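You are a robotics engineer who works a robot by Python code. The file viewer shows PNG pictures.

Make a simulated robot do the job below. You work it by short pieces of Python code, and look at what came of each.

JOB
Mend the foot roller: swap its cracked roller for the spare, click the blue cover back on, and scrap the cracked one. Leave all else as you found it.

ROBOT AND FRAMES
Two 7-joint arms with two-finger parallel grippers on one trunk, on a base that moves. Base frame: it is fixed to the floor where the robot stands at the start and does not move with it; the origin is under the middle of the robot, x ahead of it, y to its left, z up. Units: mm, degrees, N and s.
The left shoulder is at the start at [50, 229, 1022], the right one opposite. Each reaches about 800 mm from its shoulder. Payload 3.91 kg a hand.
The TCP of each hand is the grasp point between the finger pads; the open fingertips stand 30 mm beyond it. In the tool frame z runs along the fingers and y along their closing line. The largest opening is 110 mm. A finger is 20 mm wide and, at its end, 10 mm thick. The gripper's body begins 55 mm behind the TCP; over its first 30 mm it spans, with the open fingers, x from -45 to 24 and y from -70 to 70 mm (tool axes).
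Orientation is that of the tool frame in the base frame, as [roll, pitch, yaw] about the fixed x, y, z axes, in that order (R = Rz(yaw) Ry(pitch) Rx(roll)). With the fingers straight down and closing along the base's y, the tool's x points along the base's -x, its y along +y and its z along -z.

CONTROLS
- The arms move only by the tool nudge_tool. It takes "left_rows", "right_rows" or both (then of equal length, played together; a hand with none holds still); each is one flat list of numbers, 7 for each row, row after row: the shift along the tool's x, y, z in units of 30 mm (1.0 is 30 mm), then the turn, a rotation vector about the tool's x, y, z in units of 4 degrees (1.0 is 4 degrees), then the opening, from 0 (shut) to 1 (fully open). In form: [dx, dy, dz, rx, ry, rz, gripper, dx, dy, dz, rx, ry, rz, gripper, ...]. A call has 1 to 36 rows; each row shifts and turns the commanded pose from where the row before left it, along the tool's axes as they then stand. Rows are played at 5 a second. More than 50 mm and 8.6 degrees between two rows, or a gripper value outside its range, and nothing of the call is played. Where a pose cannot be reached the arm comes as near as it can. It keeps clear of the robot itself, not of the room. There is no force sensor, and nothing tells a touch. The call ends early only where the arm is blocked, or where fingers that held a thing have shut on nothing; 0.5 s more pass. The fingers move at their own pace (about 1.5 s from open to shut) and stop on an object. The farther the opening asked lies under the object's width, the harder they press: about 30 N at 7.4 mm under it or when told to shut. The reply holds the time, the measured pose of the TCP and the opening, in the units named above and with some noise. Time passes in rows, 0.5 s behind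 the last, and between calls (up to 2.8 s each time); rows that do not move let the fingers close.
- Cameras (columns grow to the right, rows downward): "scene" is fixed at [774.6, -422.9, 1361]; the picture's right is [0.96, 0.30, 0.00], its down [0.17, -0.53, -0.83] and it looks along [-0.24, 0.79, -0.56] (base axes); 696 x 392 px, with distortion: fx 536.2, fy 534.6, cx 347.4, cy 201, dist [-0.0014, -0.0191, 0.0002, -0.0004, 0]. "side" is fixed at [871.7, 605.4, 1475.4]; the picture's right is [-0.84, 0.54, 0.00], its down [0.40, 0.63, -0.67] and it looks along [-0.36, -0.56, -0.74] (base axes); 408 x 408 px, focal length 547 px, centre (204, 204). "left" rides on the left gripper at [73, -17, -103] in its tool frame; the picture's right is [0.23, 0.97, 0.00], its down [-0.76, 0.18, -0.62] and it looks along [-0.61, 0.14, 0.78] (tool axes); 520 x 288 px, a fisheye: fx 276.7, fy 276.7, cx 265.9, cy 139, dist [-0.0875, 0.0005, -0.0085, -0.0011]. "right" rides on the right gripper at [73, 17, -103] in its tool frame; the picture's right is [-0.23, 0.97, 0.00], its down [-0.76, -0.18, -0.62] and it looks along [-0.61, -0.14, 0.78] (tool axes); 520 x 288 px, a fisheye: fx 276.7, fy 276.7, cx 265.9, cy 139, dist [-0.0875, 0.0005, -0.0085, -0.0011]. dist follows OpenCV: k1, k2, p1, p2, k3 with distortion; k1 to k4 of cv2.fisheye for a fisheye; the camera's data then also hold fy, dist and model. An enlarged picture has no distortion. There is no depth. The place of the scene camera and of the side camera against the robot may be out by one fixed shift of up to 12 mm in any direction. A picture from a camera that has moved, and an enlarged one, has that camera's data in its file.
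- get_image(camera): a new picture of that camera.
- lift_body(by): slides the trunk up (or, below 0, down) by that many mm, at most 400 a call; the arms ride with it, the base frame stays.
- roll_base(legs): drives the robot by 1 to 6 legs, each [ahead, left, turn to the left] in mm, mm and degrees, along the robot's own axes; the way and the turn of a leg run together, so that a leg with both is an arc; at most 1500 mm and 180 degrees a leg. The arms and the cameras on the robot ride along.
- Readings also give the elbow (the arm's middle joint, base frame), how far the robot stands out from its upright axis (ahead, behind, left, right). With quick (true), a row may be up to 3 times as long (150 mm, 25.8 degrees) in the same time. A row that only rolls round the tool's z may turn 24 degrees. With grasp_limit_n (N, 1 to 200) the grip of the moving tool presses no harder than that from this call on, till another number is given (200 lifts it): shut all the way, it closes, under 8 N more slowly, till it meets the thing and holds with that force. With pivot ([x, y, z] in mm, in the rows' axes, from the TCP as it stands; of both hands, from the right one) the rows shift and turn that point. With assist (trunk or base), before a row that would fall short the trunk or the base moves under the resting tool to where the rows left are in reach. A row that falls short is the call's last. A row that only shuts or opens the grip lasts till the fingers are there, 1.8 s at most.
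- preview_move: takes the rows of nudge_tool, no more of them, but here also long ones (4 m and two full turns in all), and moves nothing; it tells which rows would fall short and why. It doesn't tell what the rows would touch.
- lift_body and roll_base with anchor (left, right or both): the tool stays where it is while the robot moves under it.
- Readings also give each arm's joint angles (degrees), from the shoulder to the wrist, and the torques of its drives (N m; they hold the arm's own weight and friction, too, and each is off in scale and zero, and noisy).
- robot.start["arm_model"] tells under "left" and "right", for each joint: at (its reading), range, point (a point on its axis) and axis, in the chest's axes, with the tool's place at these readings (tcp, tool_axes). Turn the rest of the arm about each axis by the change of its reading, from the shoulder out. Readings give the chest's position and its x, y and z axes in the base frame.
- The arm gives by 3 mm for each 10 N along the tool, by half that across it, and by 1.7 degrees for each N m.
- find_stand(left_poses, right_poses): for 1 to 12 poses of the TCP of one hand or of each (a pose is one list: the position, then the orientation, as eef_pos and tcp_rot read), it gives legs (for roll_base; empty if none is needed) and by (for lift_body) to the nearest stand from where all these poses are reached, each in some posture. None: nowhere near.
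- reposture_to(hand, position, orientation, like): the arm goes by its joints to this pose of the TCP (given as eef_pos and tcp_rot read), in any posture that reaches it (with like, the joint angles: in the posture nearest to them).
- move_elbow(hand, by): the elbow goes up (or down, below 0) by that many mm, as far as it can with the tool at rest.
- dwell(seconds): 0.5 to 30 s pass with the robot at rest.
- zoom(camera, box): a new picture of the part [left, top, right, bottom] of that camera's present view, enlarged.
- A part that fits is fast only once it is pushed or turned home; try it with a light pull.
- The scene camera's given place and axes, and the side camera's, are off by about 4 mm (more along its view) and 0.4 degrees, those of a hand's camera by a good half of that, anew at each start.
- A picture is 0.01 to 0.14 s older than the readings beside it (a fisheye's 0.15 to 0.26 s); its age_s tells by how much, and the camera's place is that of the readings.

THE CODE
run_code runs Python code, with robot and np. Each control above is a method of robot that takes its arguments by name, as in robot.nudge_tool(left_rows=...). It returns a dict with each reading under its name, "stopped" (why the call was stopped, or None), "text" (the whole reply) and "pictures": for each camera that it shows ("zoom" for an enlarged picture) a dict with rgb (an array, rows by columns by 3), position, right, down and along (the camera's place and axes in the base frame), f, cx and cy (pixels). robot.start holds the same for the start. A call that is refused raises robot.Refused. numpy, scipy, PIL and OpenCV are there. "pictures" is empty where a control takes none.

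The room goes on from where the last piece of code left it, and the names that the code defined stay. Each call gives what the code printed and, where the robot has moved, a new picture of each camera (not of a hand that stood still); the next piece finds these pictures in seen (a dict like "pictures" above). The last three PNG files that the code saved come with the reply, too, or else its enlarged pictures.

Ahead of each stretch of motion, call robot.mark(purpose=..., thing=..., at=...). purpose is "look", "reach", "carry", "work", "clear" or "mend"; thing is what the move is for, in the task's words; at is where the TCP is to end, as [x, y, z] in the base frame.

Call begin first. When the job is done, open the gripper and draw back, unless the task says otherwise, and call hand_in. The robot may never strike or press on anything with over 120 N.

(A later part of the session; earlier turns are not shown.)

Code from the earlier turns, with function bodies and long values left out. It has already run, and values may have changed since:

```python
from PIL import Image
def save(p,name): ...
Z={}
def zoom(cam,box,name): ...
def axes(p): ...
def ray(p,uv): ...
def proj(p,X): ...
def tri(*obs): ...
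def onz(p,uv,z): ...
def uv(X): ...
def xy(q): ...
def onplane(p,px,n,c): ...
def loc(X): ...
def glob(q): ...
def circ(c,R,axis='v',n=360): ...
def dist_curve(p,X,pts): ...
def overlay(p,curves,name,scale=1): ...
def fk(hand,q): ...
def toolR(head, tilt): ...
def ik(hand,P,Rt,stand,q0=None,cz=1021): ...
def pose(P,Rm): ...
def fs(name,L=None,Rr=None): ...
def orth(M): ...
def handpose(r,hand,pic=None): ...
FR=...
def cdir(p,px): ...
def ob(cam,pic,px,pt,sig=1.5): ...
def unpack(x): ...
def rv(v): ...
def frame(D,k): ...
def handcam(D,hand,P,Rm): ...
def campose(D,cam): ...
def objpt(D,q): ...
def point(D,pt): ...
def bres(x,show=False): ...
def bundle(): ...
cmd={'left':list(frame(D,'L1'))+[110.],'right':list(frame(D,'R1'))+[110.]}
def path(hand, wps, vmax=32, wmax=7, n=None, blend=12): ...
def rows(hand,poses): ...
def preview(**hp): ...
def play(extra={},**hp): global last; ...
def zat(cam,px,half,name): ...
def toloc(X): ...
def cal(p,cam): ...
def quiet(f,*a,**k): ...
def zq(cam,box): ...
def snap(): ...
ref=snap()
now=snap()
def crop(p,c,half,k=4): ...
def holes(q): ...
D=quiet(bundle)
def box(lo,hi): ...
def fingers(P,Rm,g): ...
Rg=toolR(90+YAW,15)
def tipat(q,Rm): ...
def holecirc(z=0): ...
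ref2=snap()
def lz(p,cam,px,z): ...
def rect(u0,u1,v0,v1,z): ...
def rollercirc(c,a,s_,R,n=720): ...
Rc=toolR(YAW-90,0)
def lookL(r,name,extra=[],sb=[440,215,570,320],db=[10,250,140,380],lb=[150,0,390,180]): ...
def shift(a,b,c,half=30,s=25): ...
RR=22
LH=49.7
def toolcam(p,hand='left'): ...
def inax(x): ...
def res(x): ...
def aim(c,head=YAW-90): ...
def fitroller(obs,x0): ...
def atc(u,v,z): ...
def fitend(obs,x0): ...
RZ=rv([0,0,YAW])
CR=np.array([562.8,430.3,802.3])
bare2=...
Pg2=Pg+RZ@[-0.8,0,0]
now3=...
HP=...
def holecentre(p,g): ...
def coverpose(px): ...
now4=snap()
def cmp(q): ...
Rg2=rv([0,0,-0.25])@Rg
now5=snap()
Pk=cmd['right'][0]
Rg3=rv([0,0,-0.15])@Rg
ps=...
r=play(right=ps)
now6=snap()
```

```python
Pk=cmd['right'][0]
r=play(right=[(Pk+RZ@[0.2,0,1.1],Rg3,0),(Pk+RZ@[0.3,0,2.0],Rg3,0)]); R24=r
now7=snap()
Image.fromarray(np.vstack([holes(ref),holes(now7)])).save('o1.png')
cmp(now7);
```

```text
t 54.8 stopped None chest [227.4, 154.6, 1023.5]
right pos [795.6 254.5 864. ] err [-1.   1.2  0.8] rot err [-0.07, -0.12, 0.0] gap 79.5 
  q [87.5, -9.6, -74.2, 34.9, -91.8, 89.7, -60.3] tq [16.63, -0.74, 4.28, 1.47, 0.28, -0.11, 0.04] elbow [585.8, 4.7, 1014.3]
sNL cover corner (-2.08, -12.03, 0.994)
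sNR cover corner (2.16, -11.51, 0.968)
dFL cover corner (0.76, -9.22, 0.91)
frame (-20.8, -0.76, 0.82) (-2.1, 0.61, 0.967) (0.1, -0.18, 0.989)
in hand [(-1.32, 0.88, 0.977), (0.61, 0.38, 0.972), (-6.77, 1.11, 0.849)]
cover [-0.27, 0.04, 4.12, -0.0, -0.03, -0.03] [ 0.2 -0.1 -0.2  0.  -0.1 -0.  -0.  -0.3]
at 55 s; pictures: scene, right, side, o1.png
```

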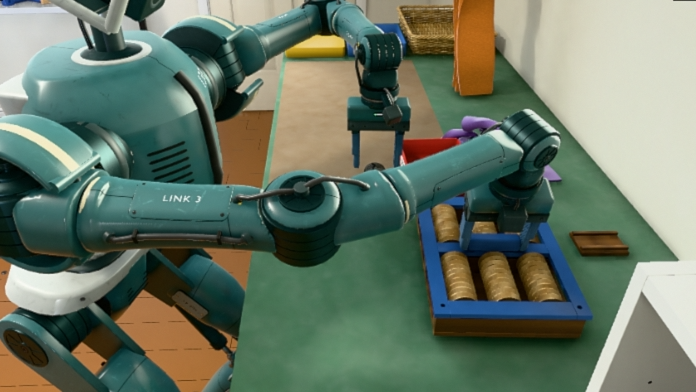

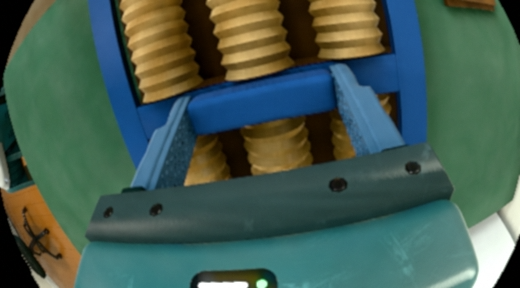

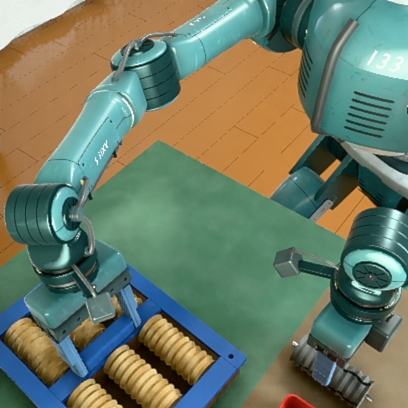

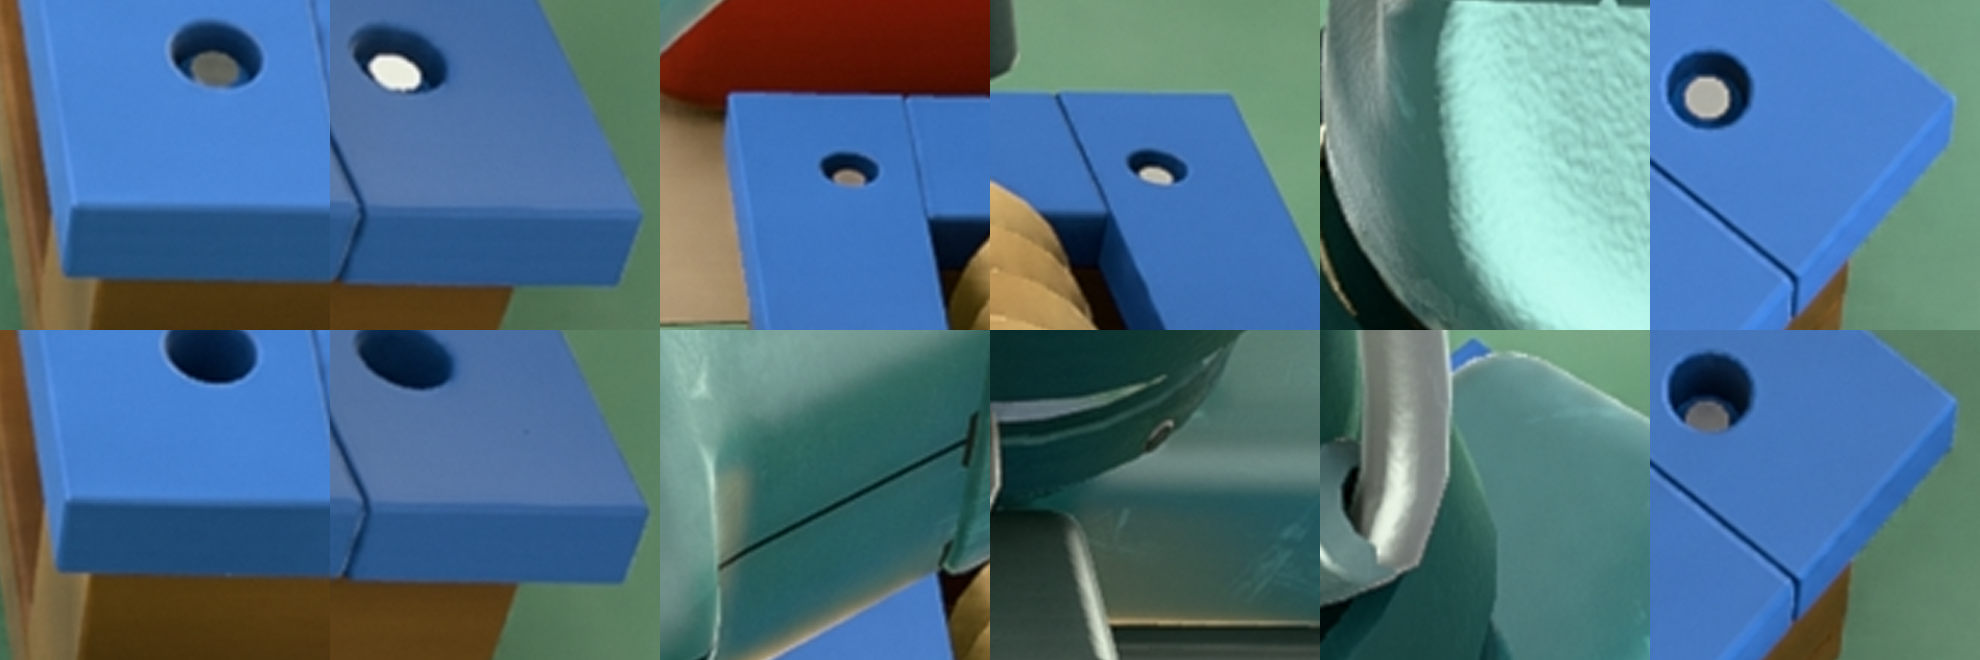

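```python
P0=cmd['right'][0]-[0,0,4.1]     # command at which the free-hanging cover is at its seat
robot.mark(purpose='mend',thing='blue cover',at=[float(a) for a in P0])
ps=[(P0+[0,0,z],Rg3,0) for z in(9,16,20,16,10,5.5,2.5,1.2)]
r=play(right=ps); R25=r
now8=snap()
Image.fromarray(np.vstack([holes(ref),holes(now8)])).save('o1.png')
cmp(now8);
```

```text
t 56.5 stopped None chest [227.6, 154.7, 1023.4]
right pos [795.7 253.4 860.9] err [-0.9  0.1  0.6] rot err [-0.1, -0.03, 0.03] gap 79.5 
  q [87.2, -9.4, -74.4, 35.2, -91.8, 89.5, -60.2] tq [15.82, -0.03, 4.2, 2.09, 0.28, -0.13, 0.03] elbow [584.9, 7.5, 1017.4]
sNL cover corner (-3.85, -1.96, 0.996)
sNR cover corner (-1.68, -0.42, 0.976)
dFL cover corner (-0.88, -5.15, 0.902)
frame (-20.77, -0.78, 0.822) (-2.13, 0.61, 0.965) (0.12, -0.16, 0.989)
in hand [(0.25, 0.27, 0.983), (0.44, 0.22, 0.986), (-7.01, 1.17, 0.875)]
cover [-0.42, -0.41, 1.19, -0.0, 0.03, -0.06] [-0.3  0.1  0.4  0.1  0.3  0.  -0.   0.2]
at 57 s; pictures: scene, side, o1.png
```

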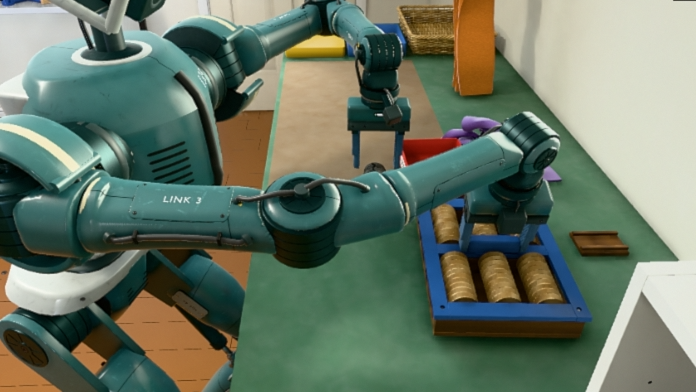

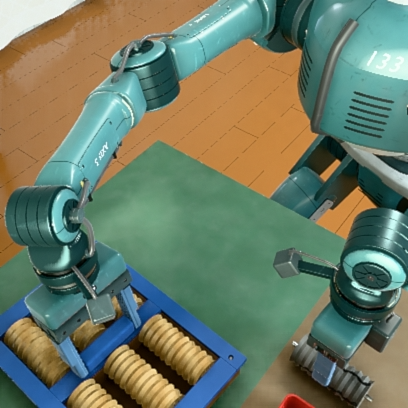

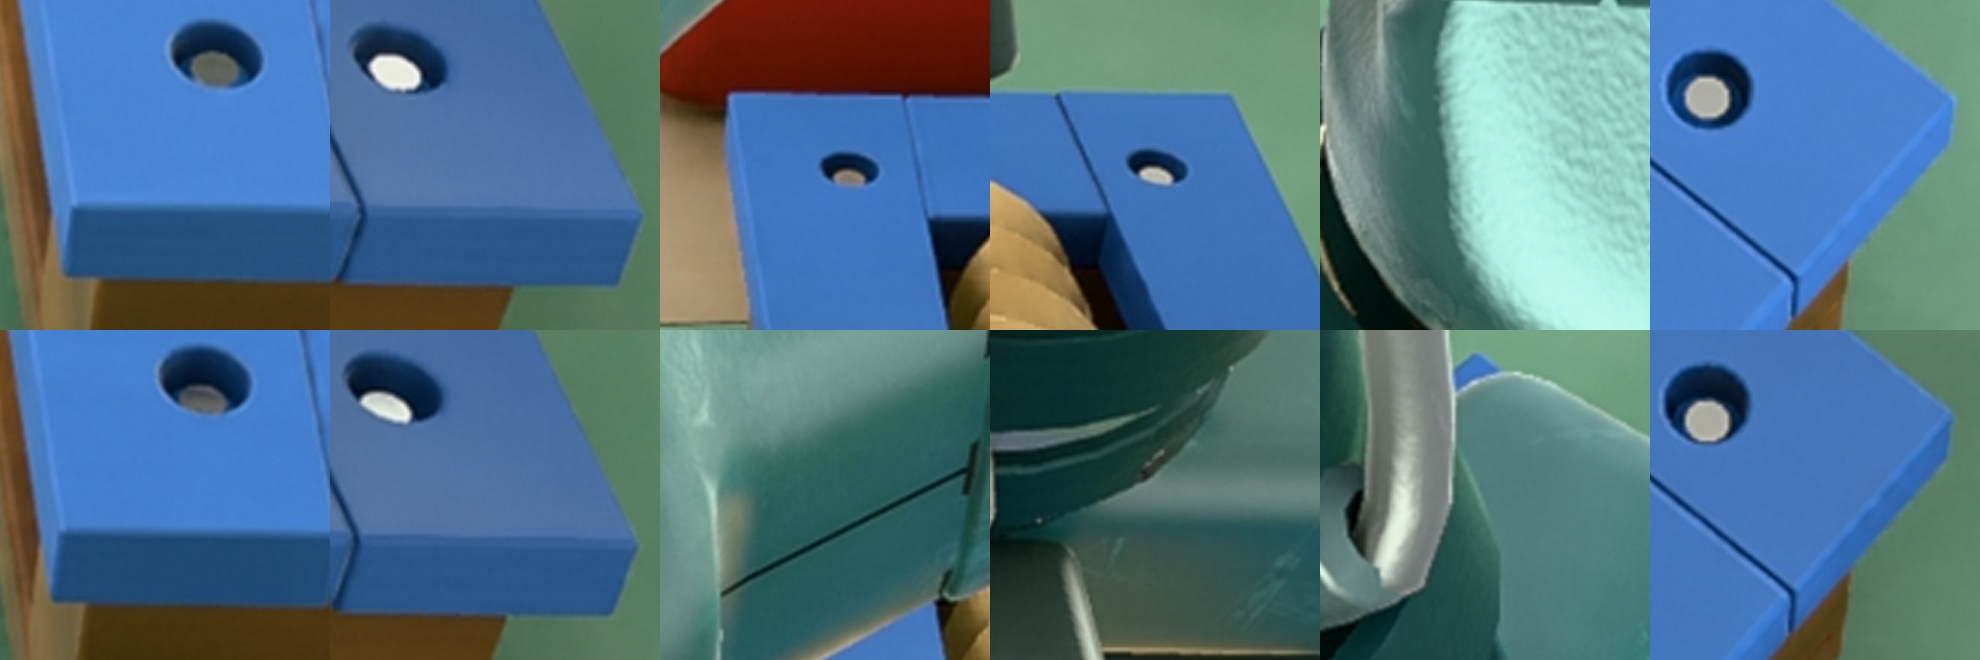

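```python
robot.mark(purpose='work',thing='blue cover',at=[float(a) for a in P0])
P0=P0+RZ@[0,0.2,0]
ps=[(P0+RZ@[-0.06*min(z,0),0,z],Rg3,0) for z in(-3,-7,-11,-11,-5,-1,0.7,1.7)]
r=play(right=ps); R26=r
now9=snap()
Image.fromarray(np.vstack([holes(ref),holes(now8),holes(now9)])).save('o1.png')
cmp(now9);
```

```text
t 58.3 stopped None chest [227.6, 154.7, 1023.2]
right pos [795.6 254.6 860.4] err [-0.9  1.1 -0.4] rot err [0.1, 0.03, 0.13] gap 79.5 
  q [87.0, -9.1, -74.5, 35.6, -91.7, 89.2, -60.0] tq [16.91, 0.89, 4.3, 1.74, -0.03, 0.01, 0.09] elbow [584.2, 8.6, 1014.5]
sNL cover corner (-6.19, 1.49, 0.99)
sNR cover corner (-4.98, 3.09, 0.986)
dFL cover corner (0.24, -3.41, 0.887)
frame (-22.25, -0.07, 0.813) (-3.44, 1.3, 0.962) (1.28, -1.55, 0.975)
in hand [(-1.3, 0.9, 0.977), (0.63, 0.43, 0.971), (-6.68, 1.13, 0.848)]
cover [-0.79, -0.28, -0.08, -0.0, 0.03, -0.07] [-0.4  0.   0.6  0.1  0.3  0.  -0.   0.2]
at 58 s; pictures: scene, side, o1.png
```

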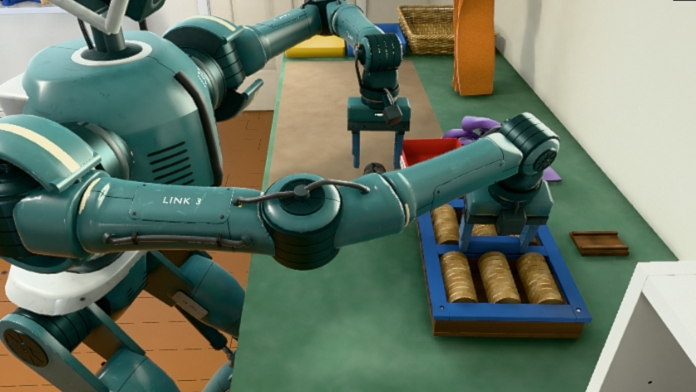

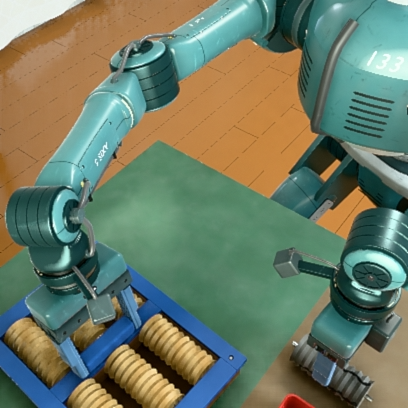

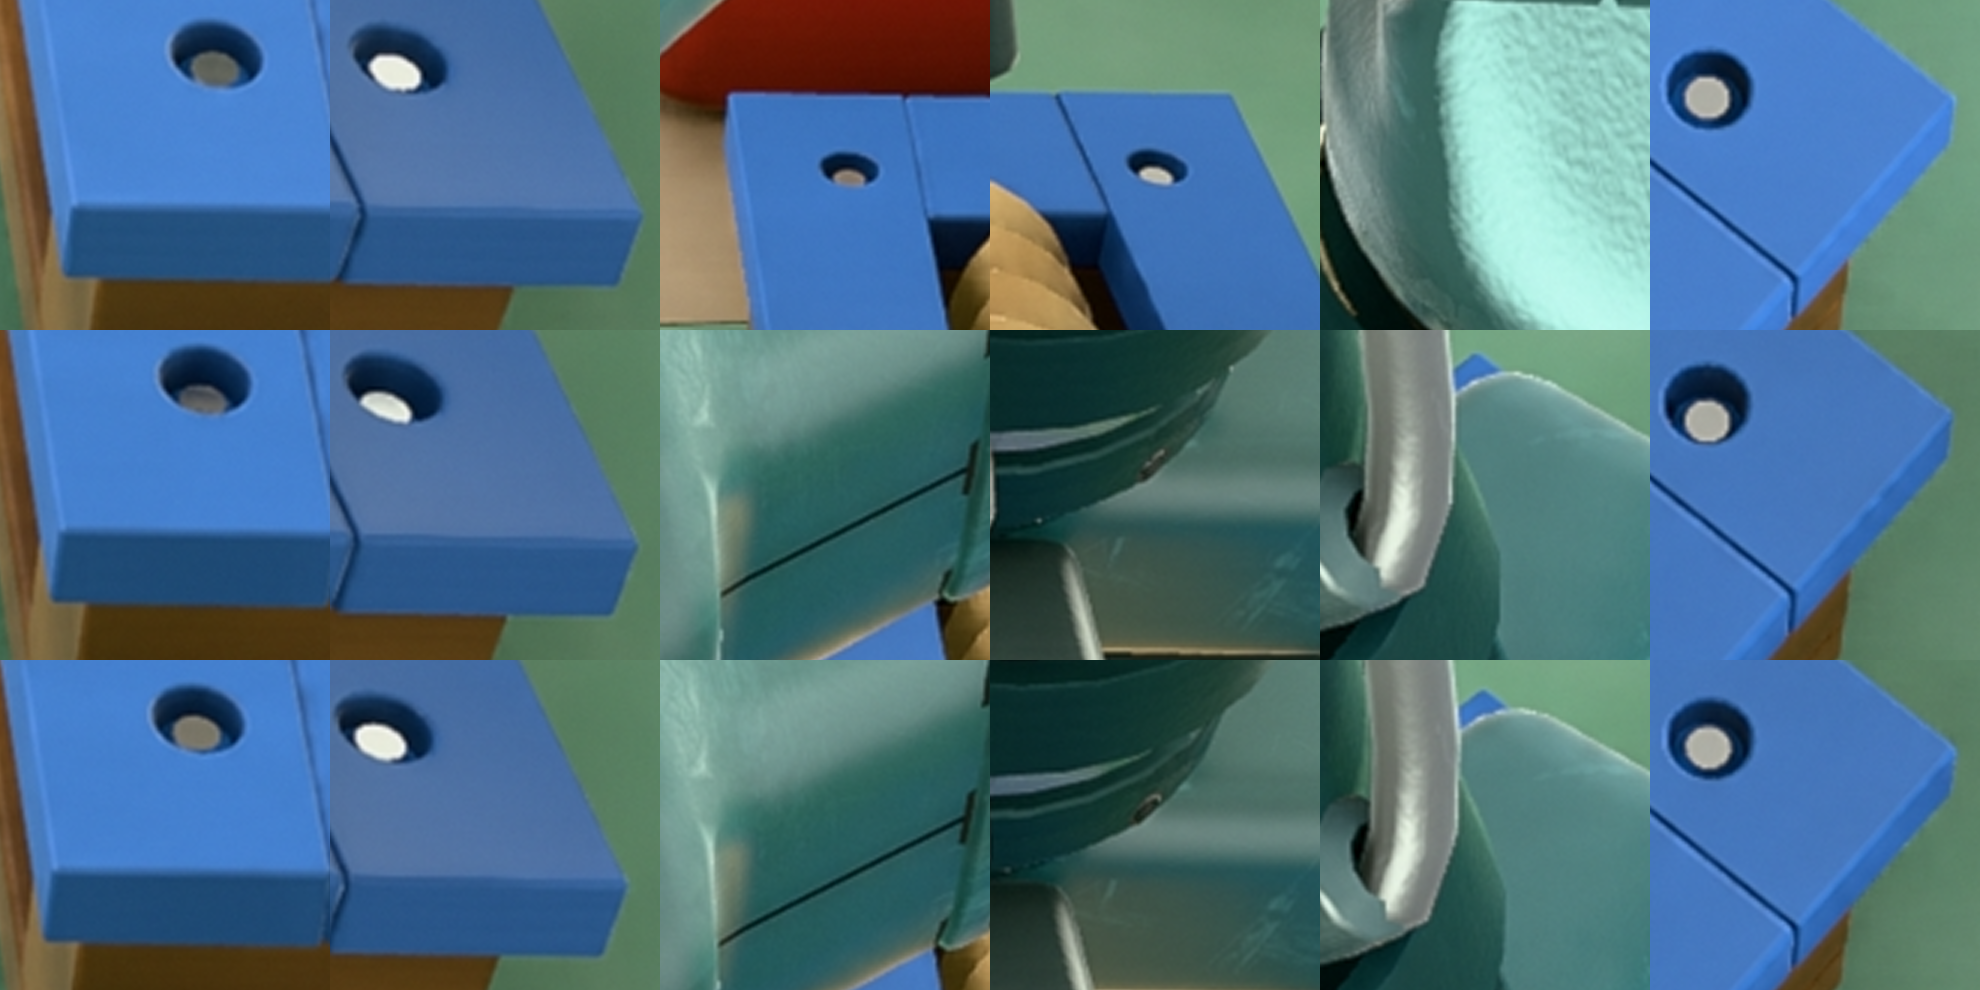

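```python
Pout=xy([690,-150,960])
ps=[(P0+[0,0,0.3],Rg3,0),(P0+[0,0,0.3],Rg3,96)]
keep=cmd['right']; cmd['right']=list(ps[-1]); ps+=path('right',[(P0+[0,0,55],Rg3,100),(Pout,Rg,100)],vmax=36,blend=10); cmd['right']=keep
print([np.round(p[0]-P0).tolist() for p in ps[:6]])
if 'every row' in preview(right=ps)['text']:
    robot.mark(purpose='clear',thing='blue cover',at=[float(a) for a in Pout])
    r=play(right=ps); R27=r
    fin=snap()
    ref0=dict(ref); ref0['dNL']=Z['s_c1']
    Image.fromarray(np.vstack([holes(ref0),holes(now),holes(fin)])).save('o1.png')
    cmp(fin)
    Z['p_l']=zq('left',[150,0,390,180]); Z['p_d']=zq('side',[275,320,385,408])
    FR['L27']=('left',)+handpose(r,'left',Z['p_l']); D['L27']=np.zeros(6); P,Rm=frame(D,'L27'); print(P,P-cmd['left'][0])
    cur=fingers(P,Rm,r['left_finger_gap'])+[rollercirc(CR,Rc[:,0],s_,RR) for s_ in(-LH,LH)]
    overlay(cal(Z['p_l'],'L27'),cur,'o2.png',2);overlay(cal(Z['p_d'],'side'),cur,'o3.png',2)
```

```text
[[0.0, 0.0, 0.0], [0.0, 0.0, 0.0], [0.0, 0.0, 12.0], [-0.0, -0.0, 36.0], [-7.0, -15.0, 58.0], [-21.0, -47.0, 65.0]]
every row is in reach
t 61.4 stopped None chest [227.5, 154.7, 1023.2]
right pos [704.1  48.3 960.8] err [-0.4  1.1  0.8] rot err [0.07, 0.12, -0.1] gap 100.7 
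  q [89.9, 35.2, -67.8, 91.7, -78.1, 101.5, -44.3] tq [13.49, -0.25, 6.33, 0.55, 0.21, -0.07, 0.04] elbow [557.8, -223.9, 1030.1]
sNL cover corner (-6.38, 1.54, 0.985)
sNR cover corner (-4.71, 3.02, 0.965)
dFL cover corner (0.31, -3.49, 0.888)
frame (-21.66, 0.12, 0.799) (-3.56, 1.43, 0.966) (1.28, -1.58, 0.976)
in hand [(15.0, -15.0, 0.147), (15.0, 2.86, 0.677), (-15.0, -2.19, 0.299)]
cover [-0.8, -0.3, -0.03, -0.0, 0.01, -0.08] [-0.1  0.   0.1  0.   0.1  0.  -0.   0.1]
[563.4 431.  872.6] [0.6 0.7 0.3]
at 61 s; pictures: scene, right, side, o1.png, o2.png, o3.png
```

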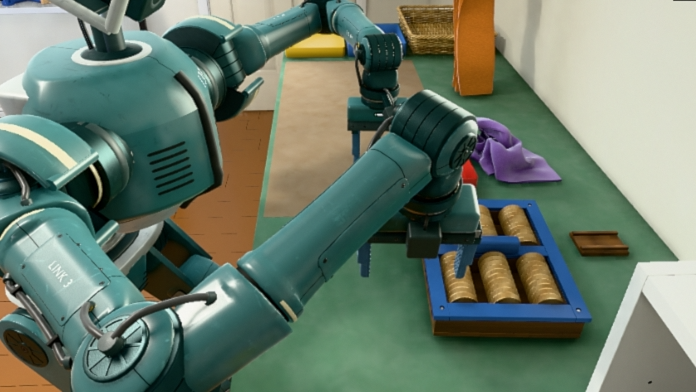

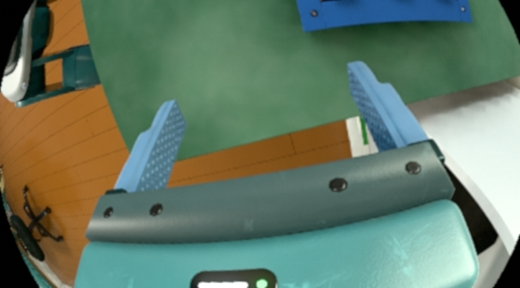

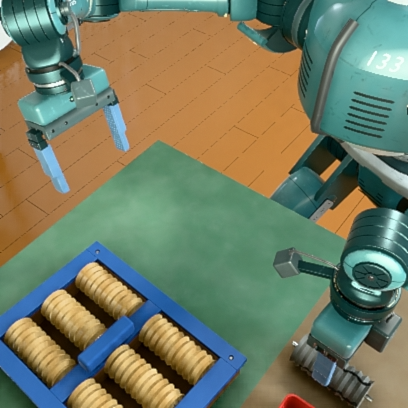

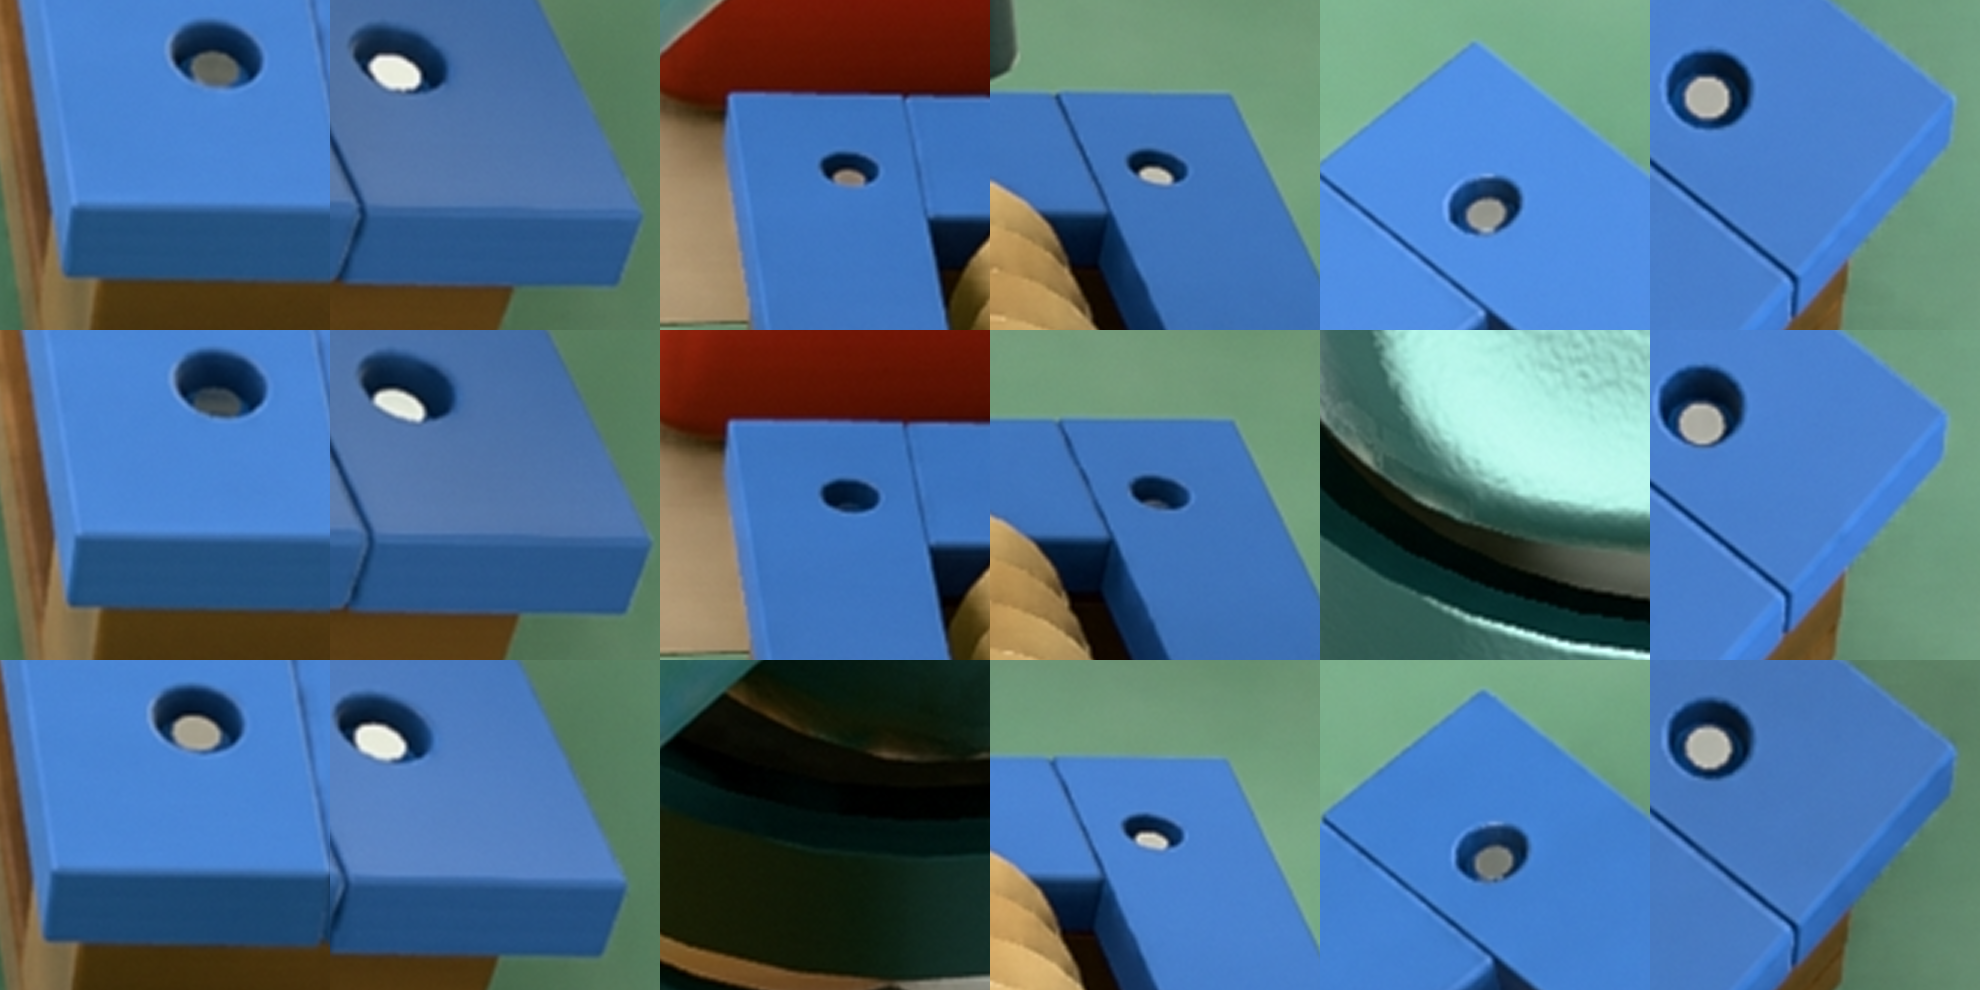

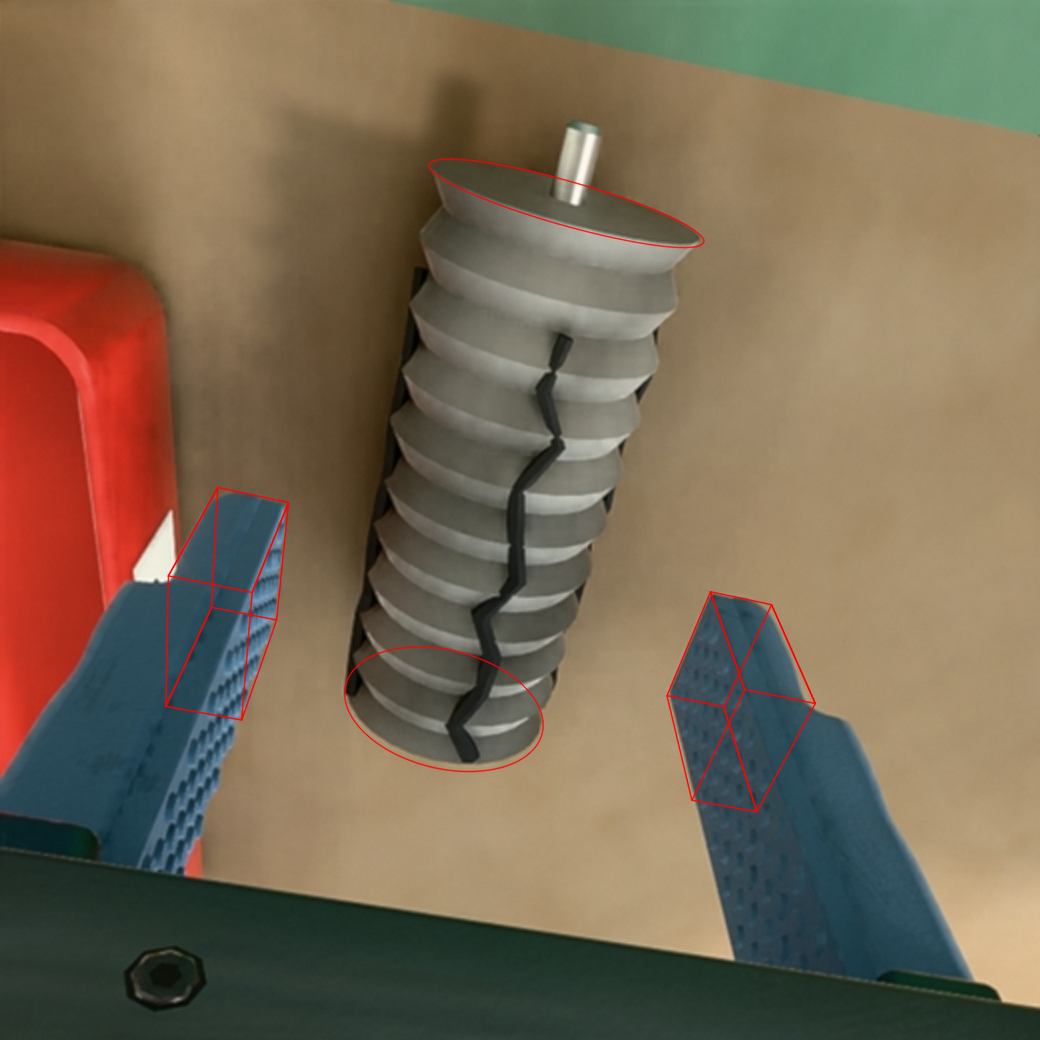

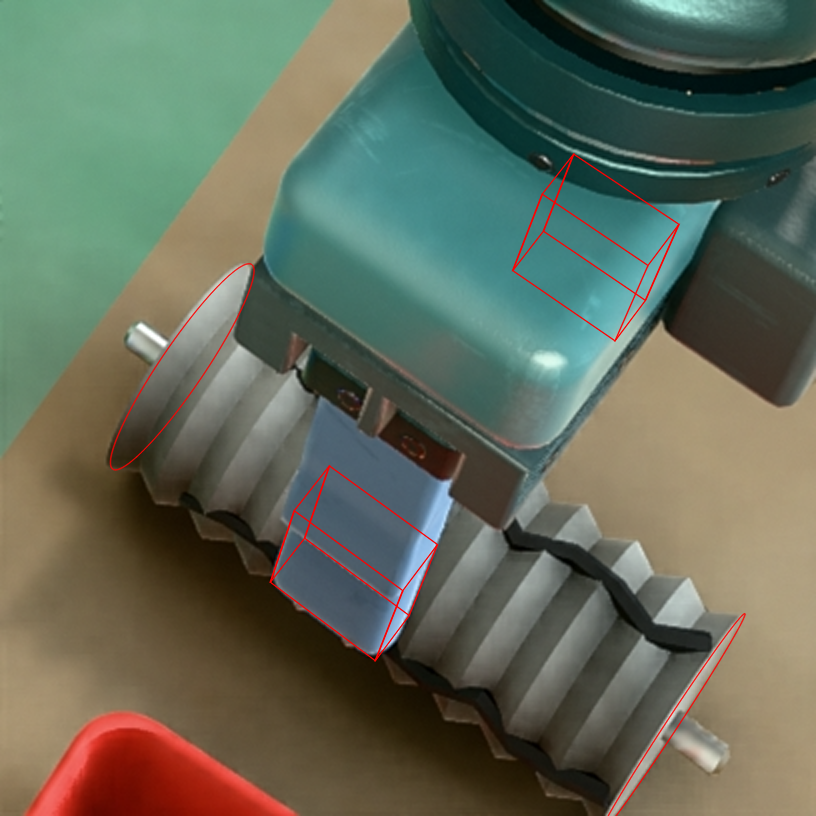

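```python
Pq=CR+[0,-1.2,18]
Pb=np.array([662.8,530.6,783+22+18.]); Rb=toolR(-69.2,0)
robot.mark(purpose='reach',thing='cracked roller',at=[float(a) for a in Pq])
r=play(left=path('left',[(Pq,Rc,56)],n=5)+[(Pq,Rc,0)])
ps=path('left',[(Pq+[0,0,72],Rc,0),(Pb+[0,0,69],Rb,0),(Pb+[0,0,0.5],Rb,0)],vmax=28,blend=10)
print([np.round(p[0]-[0,0,40]).tolist() for p in ps])
if r['stopped'] is None and 40<r['left_finger_gap']<45 and 'every row' in preview(left=ps)['text']:
    robot.mark(purpose='carry',thing='cracked roller',at=[float(a) for a in Pb])
    r=play(left=ps)
    save(zq('left',[90,0,440,190]),'o1.png')
```

```text
t 63.7 stopped None chest [227.5, 154.6, 1023.2]
left pos [562.6 428.1 818.7] err [-0.2 -1.  -1.6] rot err [0.1, 0.03, -0.02] gap 42.2 
  q [101.0, 68.8, -105.4, 129.6, -90.1, 83.5, -15.5] tq [8.42, -1.69, 4.21, 0.89, -0.2, -0.18, -0.07] elbow [388.1, 670.4, 1040.9]
[[563.0, 429.0, 789.0], [563.0, 429.0, 806.0], [563.0, 429.0, 832.0], [568.0, 434.0, 850.0], [584.0, 451.0, 852.0], [603.0, 469.0, 852.0], [621.0, 488.0, 852.0], [639.0, 506.0, 852.0], [656.0, 524.0, 851.0], [663.0, 530.0, 835.0], [663.0, 531.0, 809.0], [663.0, 531.0, 792.0], [663.0, 531.0, 784.0]]
every row is in reach
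t 66.8 stopped None chest [227.0, 154.4, 1026.2]
left pos [660.9 529.4 824.5] err [-1.9 -1.2  1. ] rot err [-0.04, 0.09, -0.0] gap 42.2 
  q [99.1, 67.4, -103.7, 101.2, -87.5, 84.1, -37.9] tq [10.74, -1.8, 5.16, 0.85, -0.18, -0.19, -0.01] elbow [397.5, 665.8, 1044.9]
at 67 s; pictures: scene, left, side, o1.png
```

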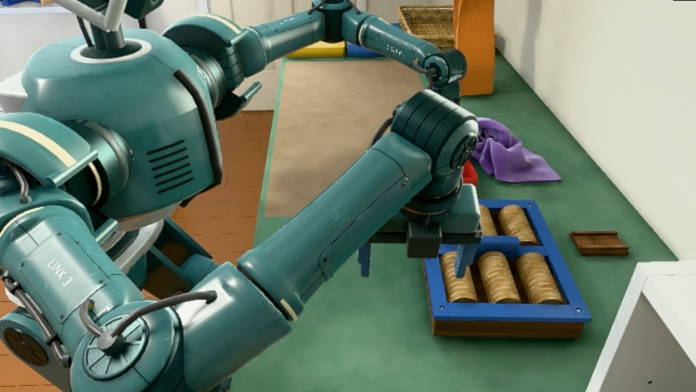

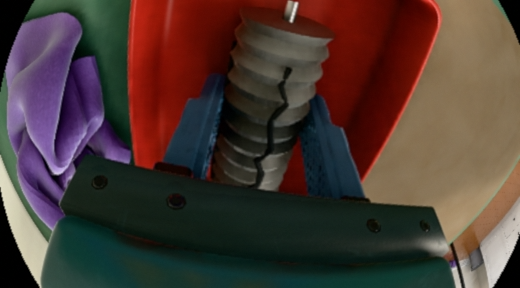

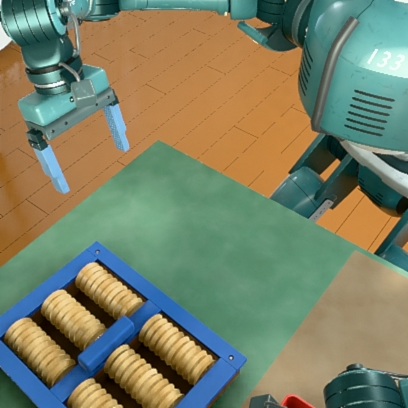

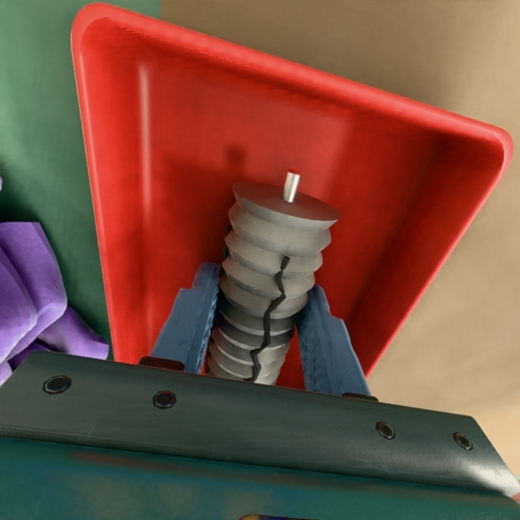

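```python
Pk=cmd['left'][0]+[0,0,-2.6]; Pup=Pk+RZ@[-25,-30,135]
ps=[(Pk,Rb,0),(Pk,Rb,66)]
keep=cmd['left']; cmd['left']=list(ps[-1]); ps+=path('left',[(Pk+[0,0,60],Rb,66),(Pup,Rb,100)],vmax=34,blend=10); cmd['left']=keep
robot.mark(purpose='clear',thing='cracked roller',at=[float(a) for a in Pup])
r=play(left=ps)
fin2=snap()
Image.fromarray(np.vstack([holes(ref0),holes(fin2)])).save('o1.png'); cmp(fin2)
save(zq('left',[120,0,420,170]),'o2.png'); save(zq('side',[0,230,250,408]),'o3.png')
```

```text
t 69.4 stopped None chest [228.2, 154.6, 1022.2]
left pos [646.7 491.4 955. ] err [-0.5 -3.4 -0.9] rot err [0.01, -0.32, -0.1] gap 99.9 
  q [114.6, 63.6, -98.5, 103.3, -76.4, 100.5, -31.1] tq [10.46, -4.19, 5.03, -0.41, -0.17, -0.16, -0.04] elbow [400.6, 658.0, 1084.7]
sNL cover corner (-6.42, 1.36, 0.985)
sNR cover corner (-4.8, 3.09, 0.972)
dFL cover corner (0.34, -3.21, 0.984)
frame (-21.72, 0.19, 0.803) (-3.53, 1.44, 0.964) (1.23, -1.7, 0.967)
in hand [(14.43, -15.0, 0.136), (15.0, -15.0, 0.593), (-15.0, -4.06, 0.31)]
cover [-0.77, -0.27, -0.04, 0.0, 0.02, -0.09] [-0.1  0.   0.2 -0.   0.1  0.   0.   0.1]
at 69 s; pictures: scene, left, side, o1.png, o2.png, o3.png
```

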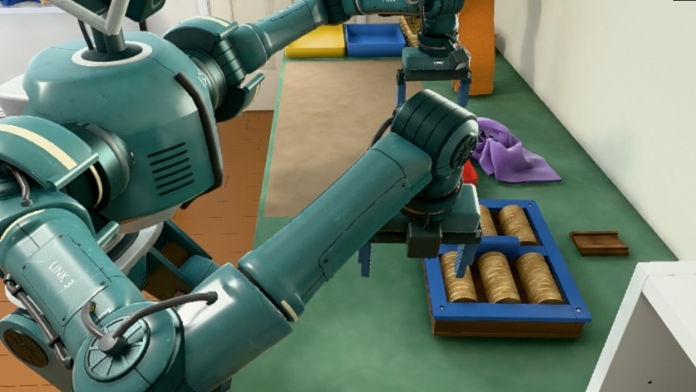

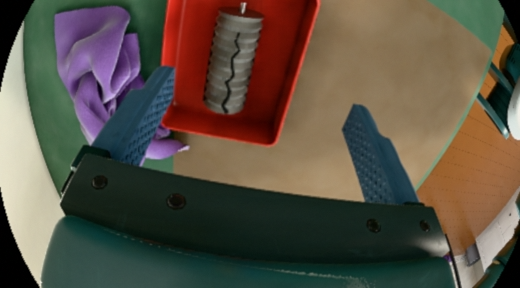

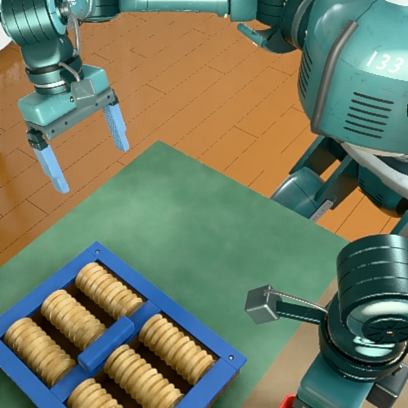

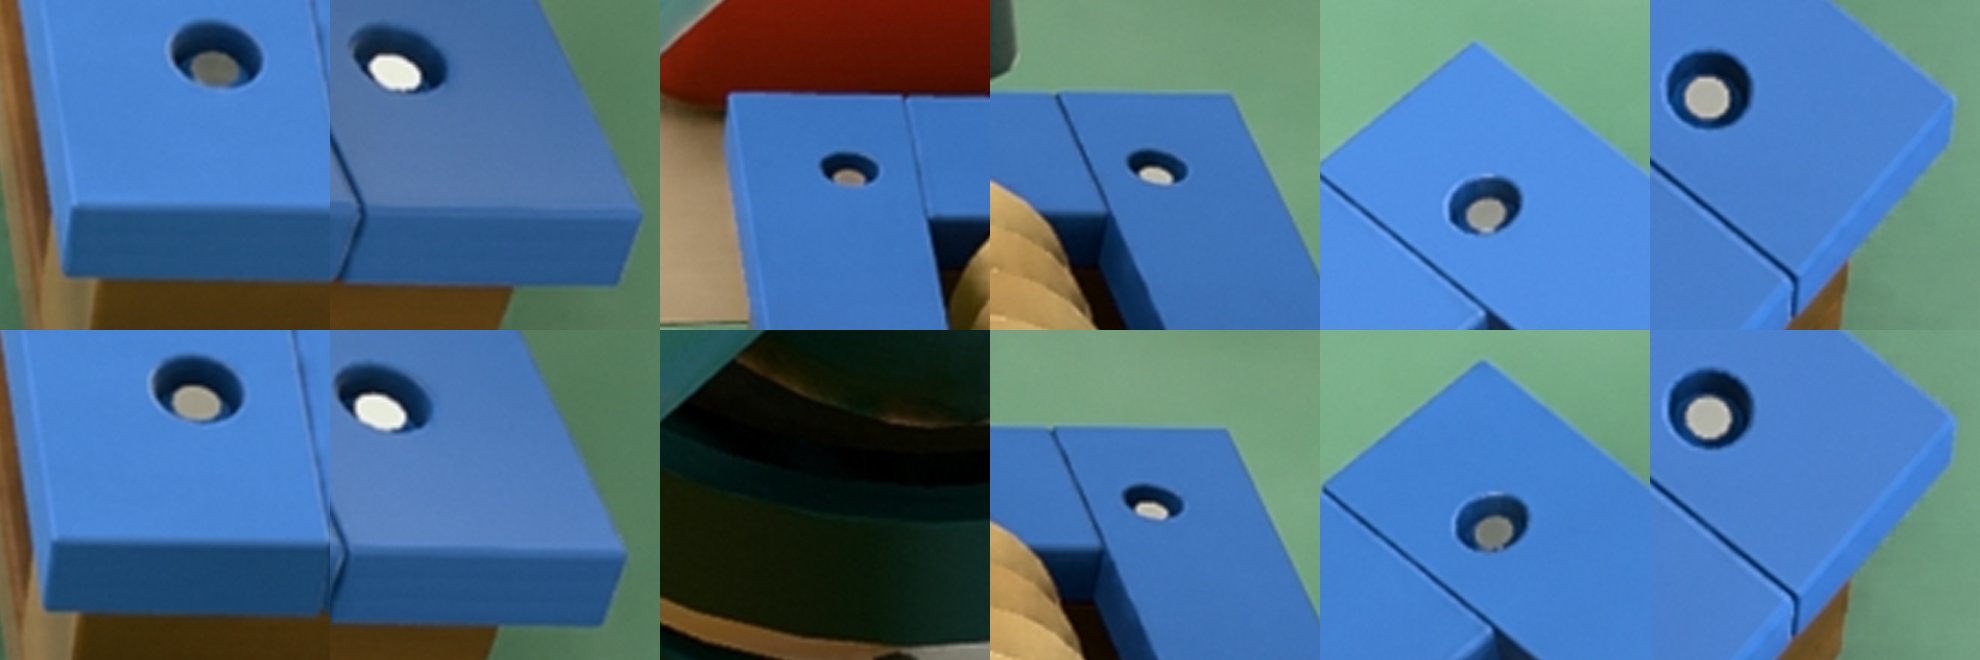

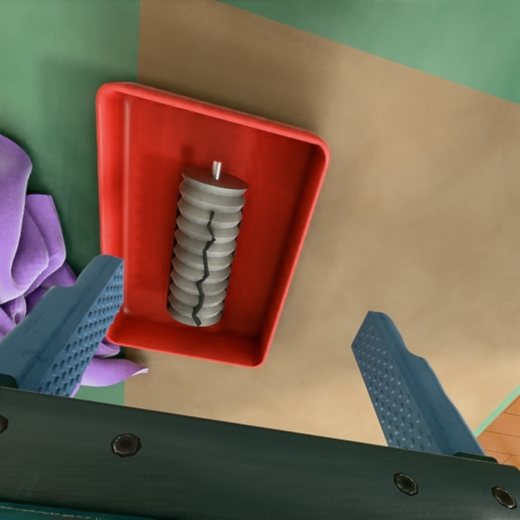

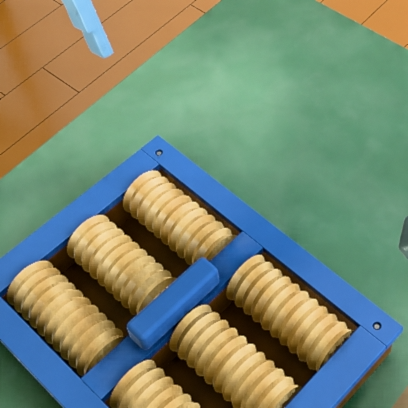

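Request:
hand_in()

```text
Handed in.
```

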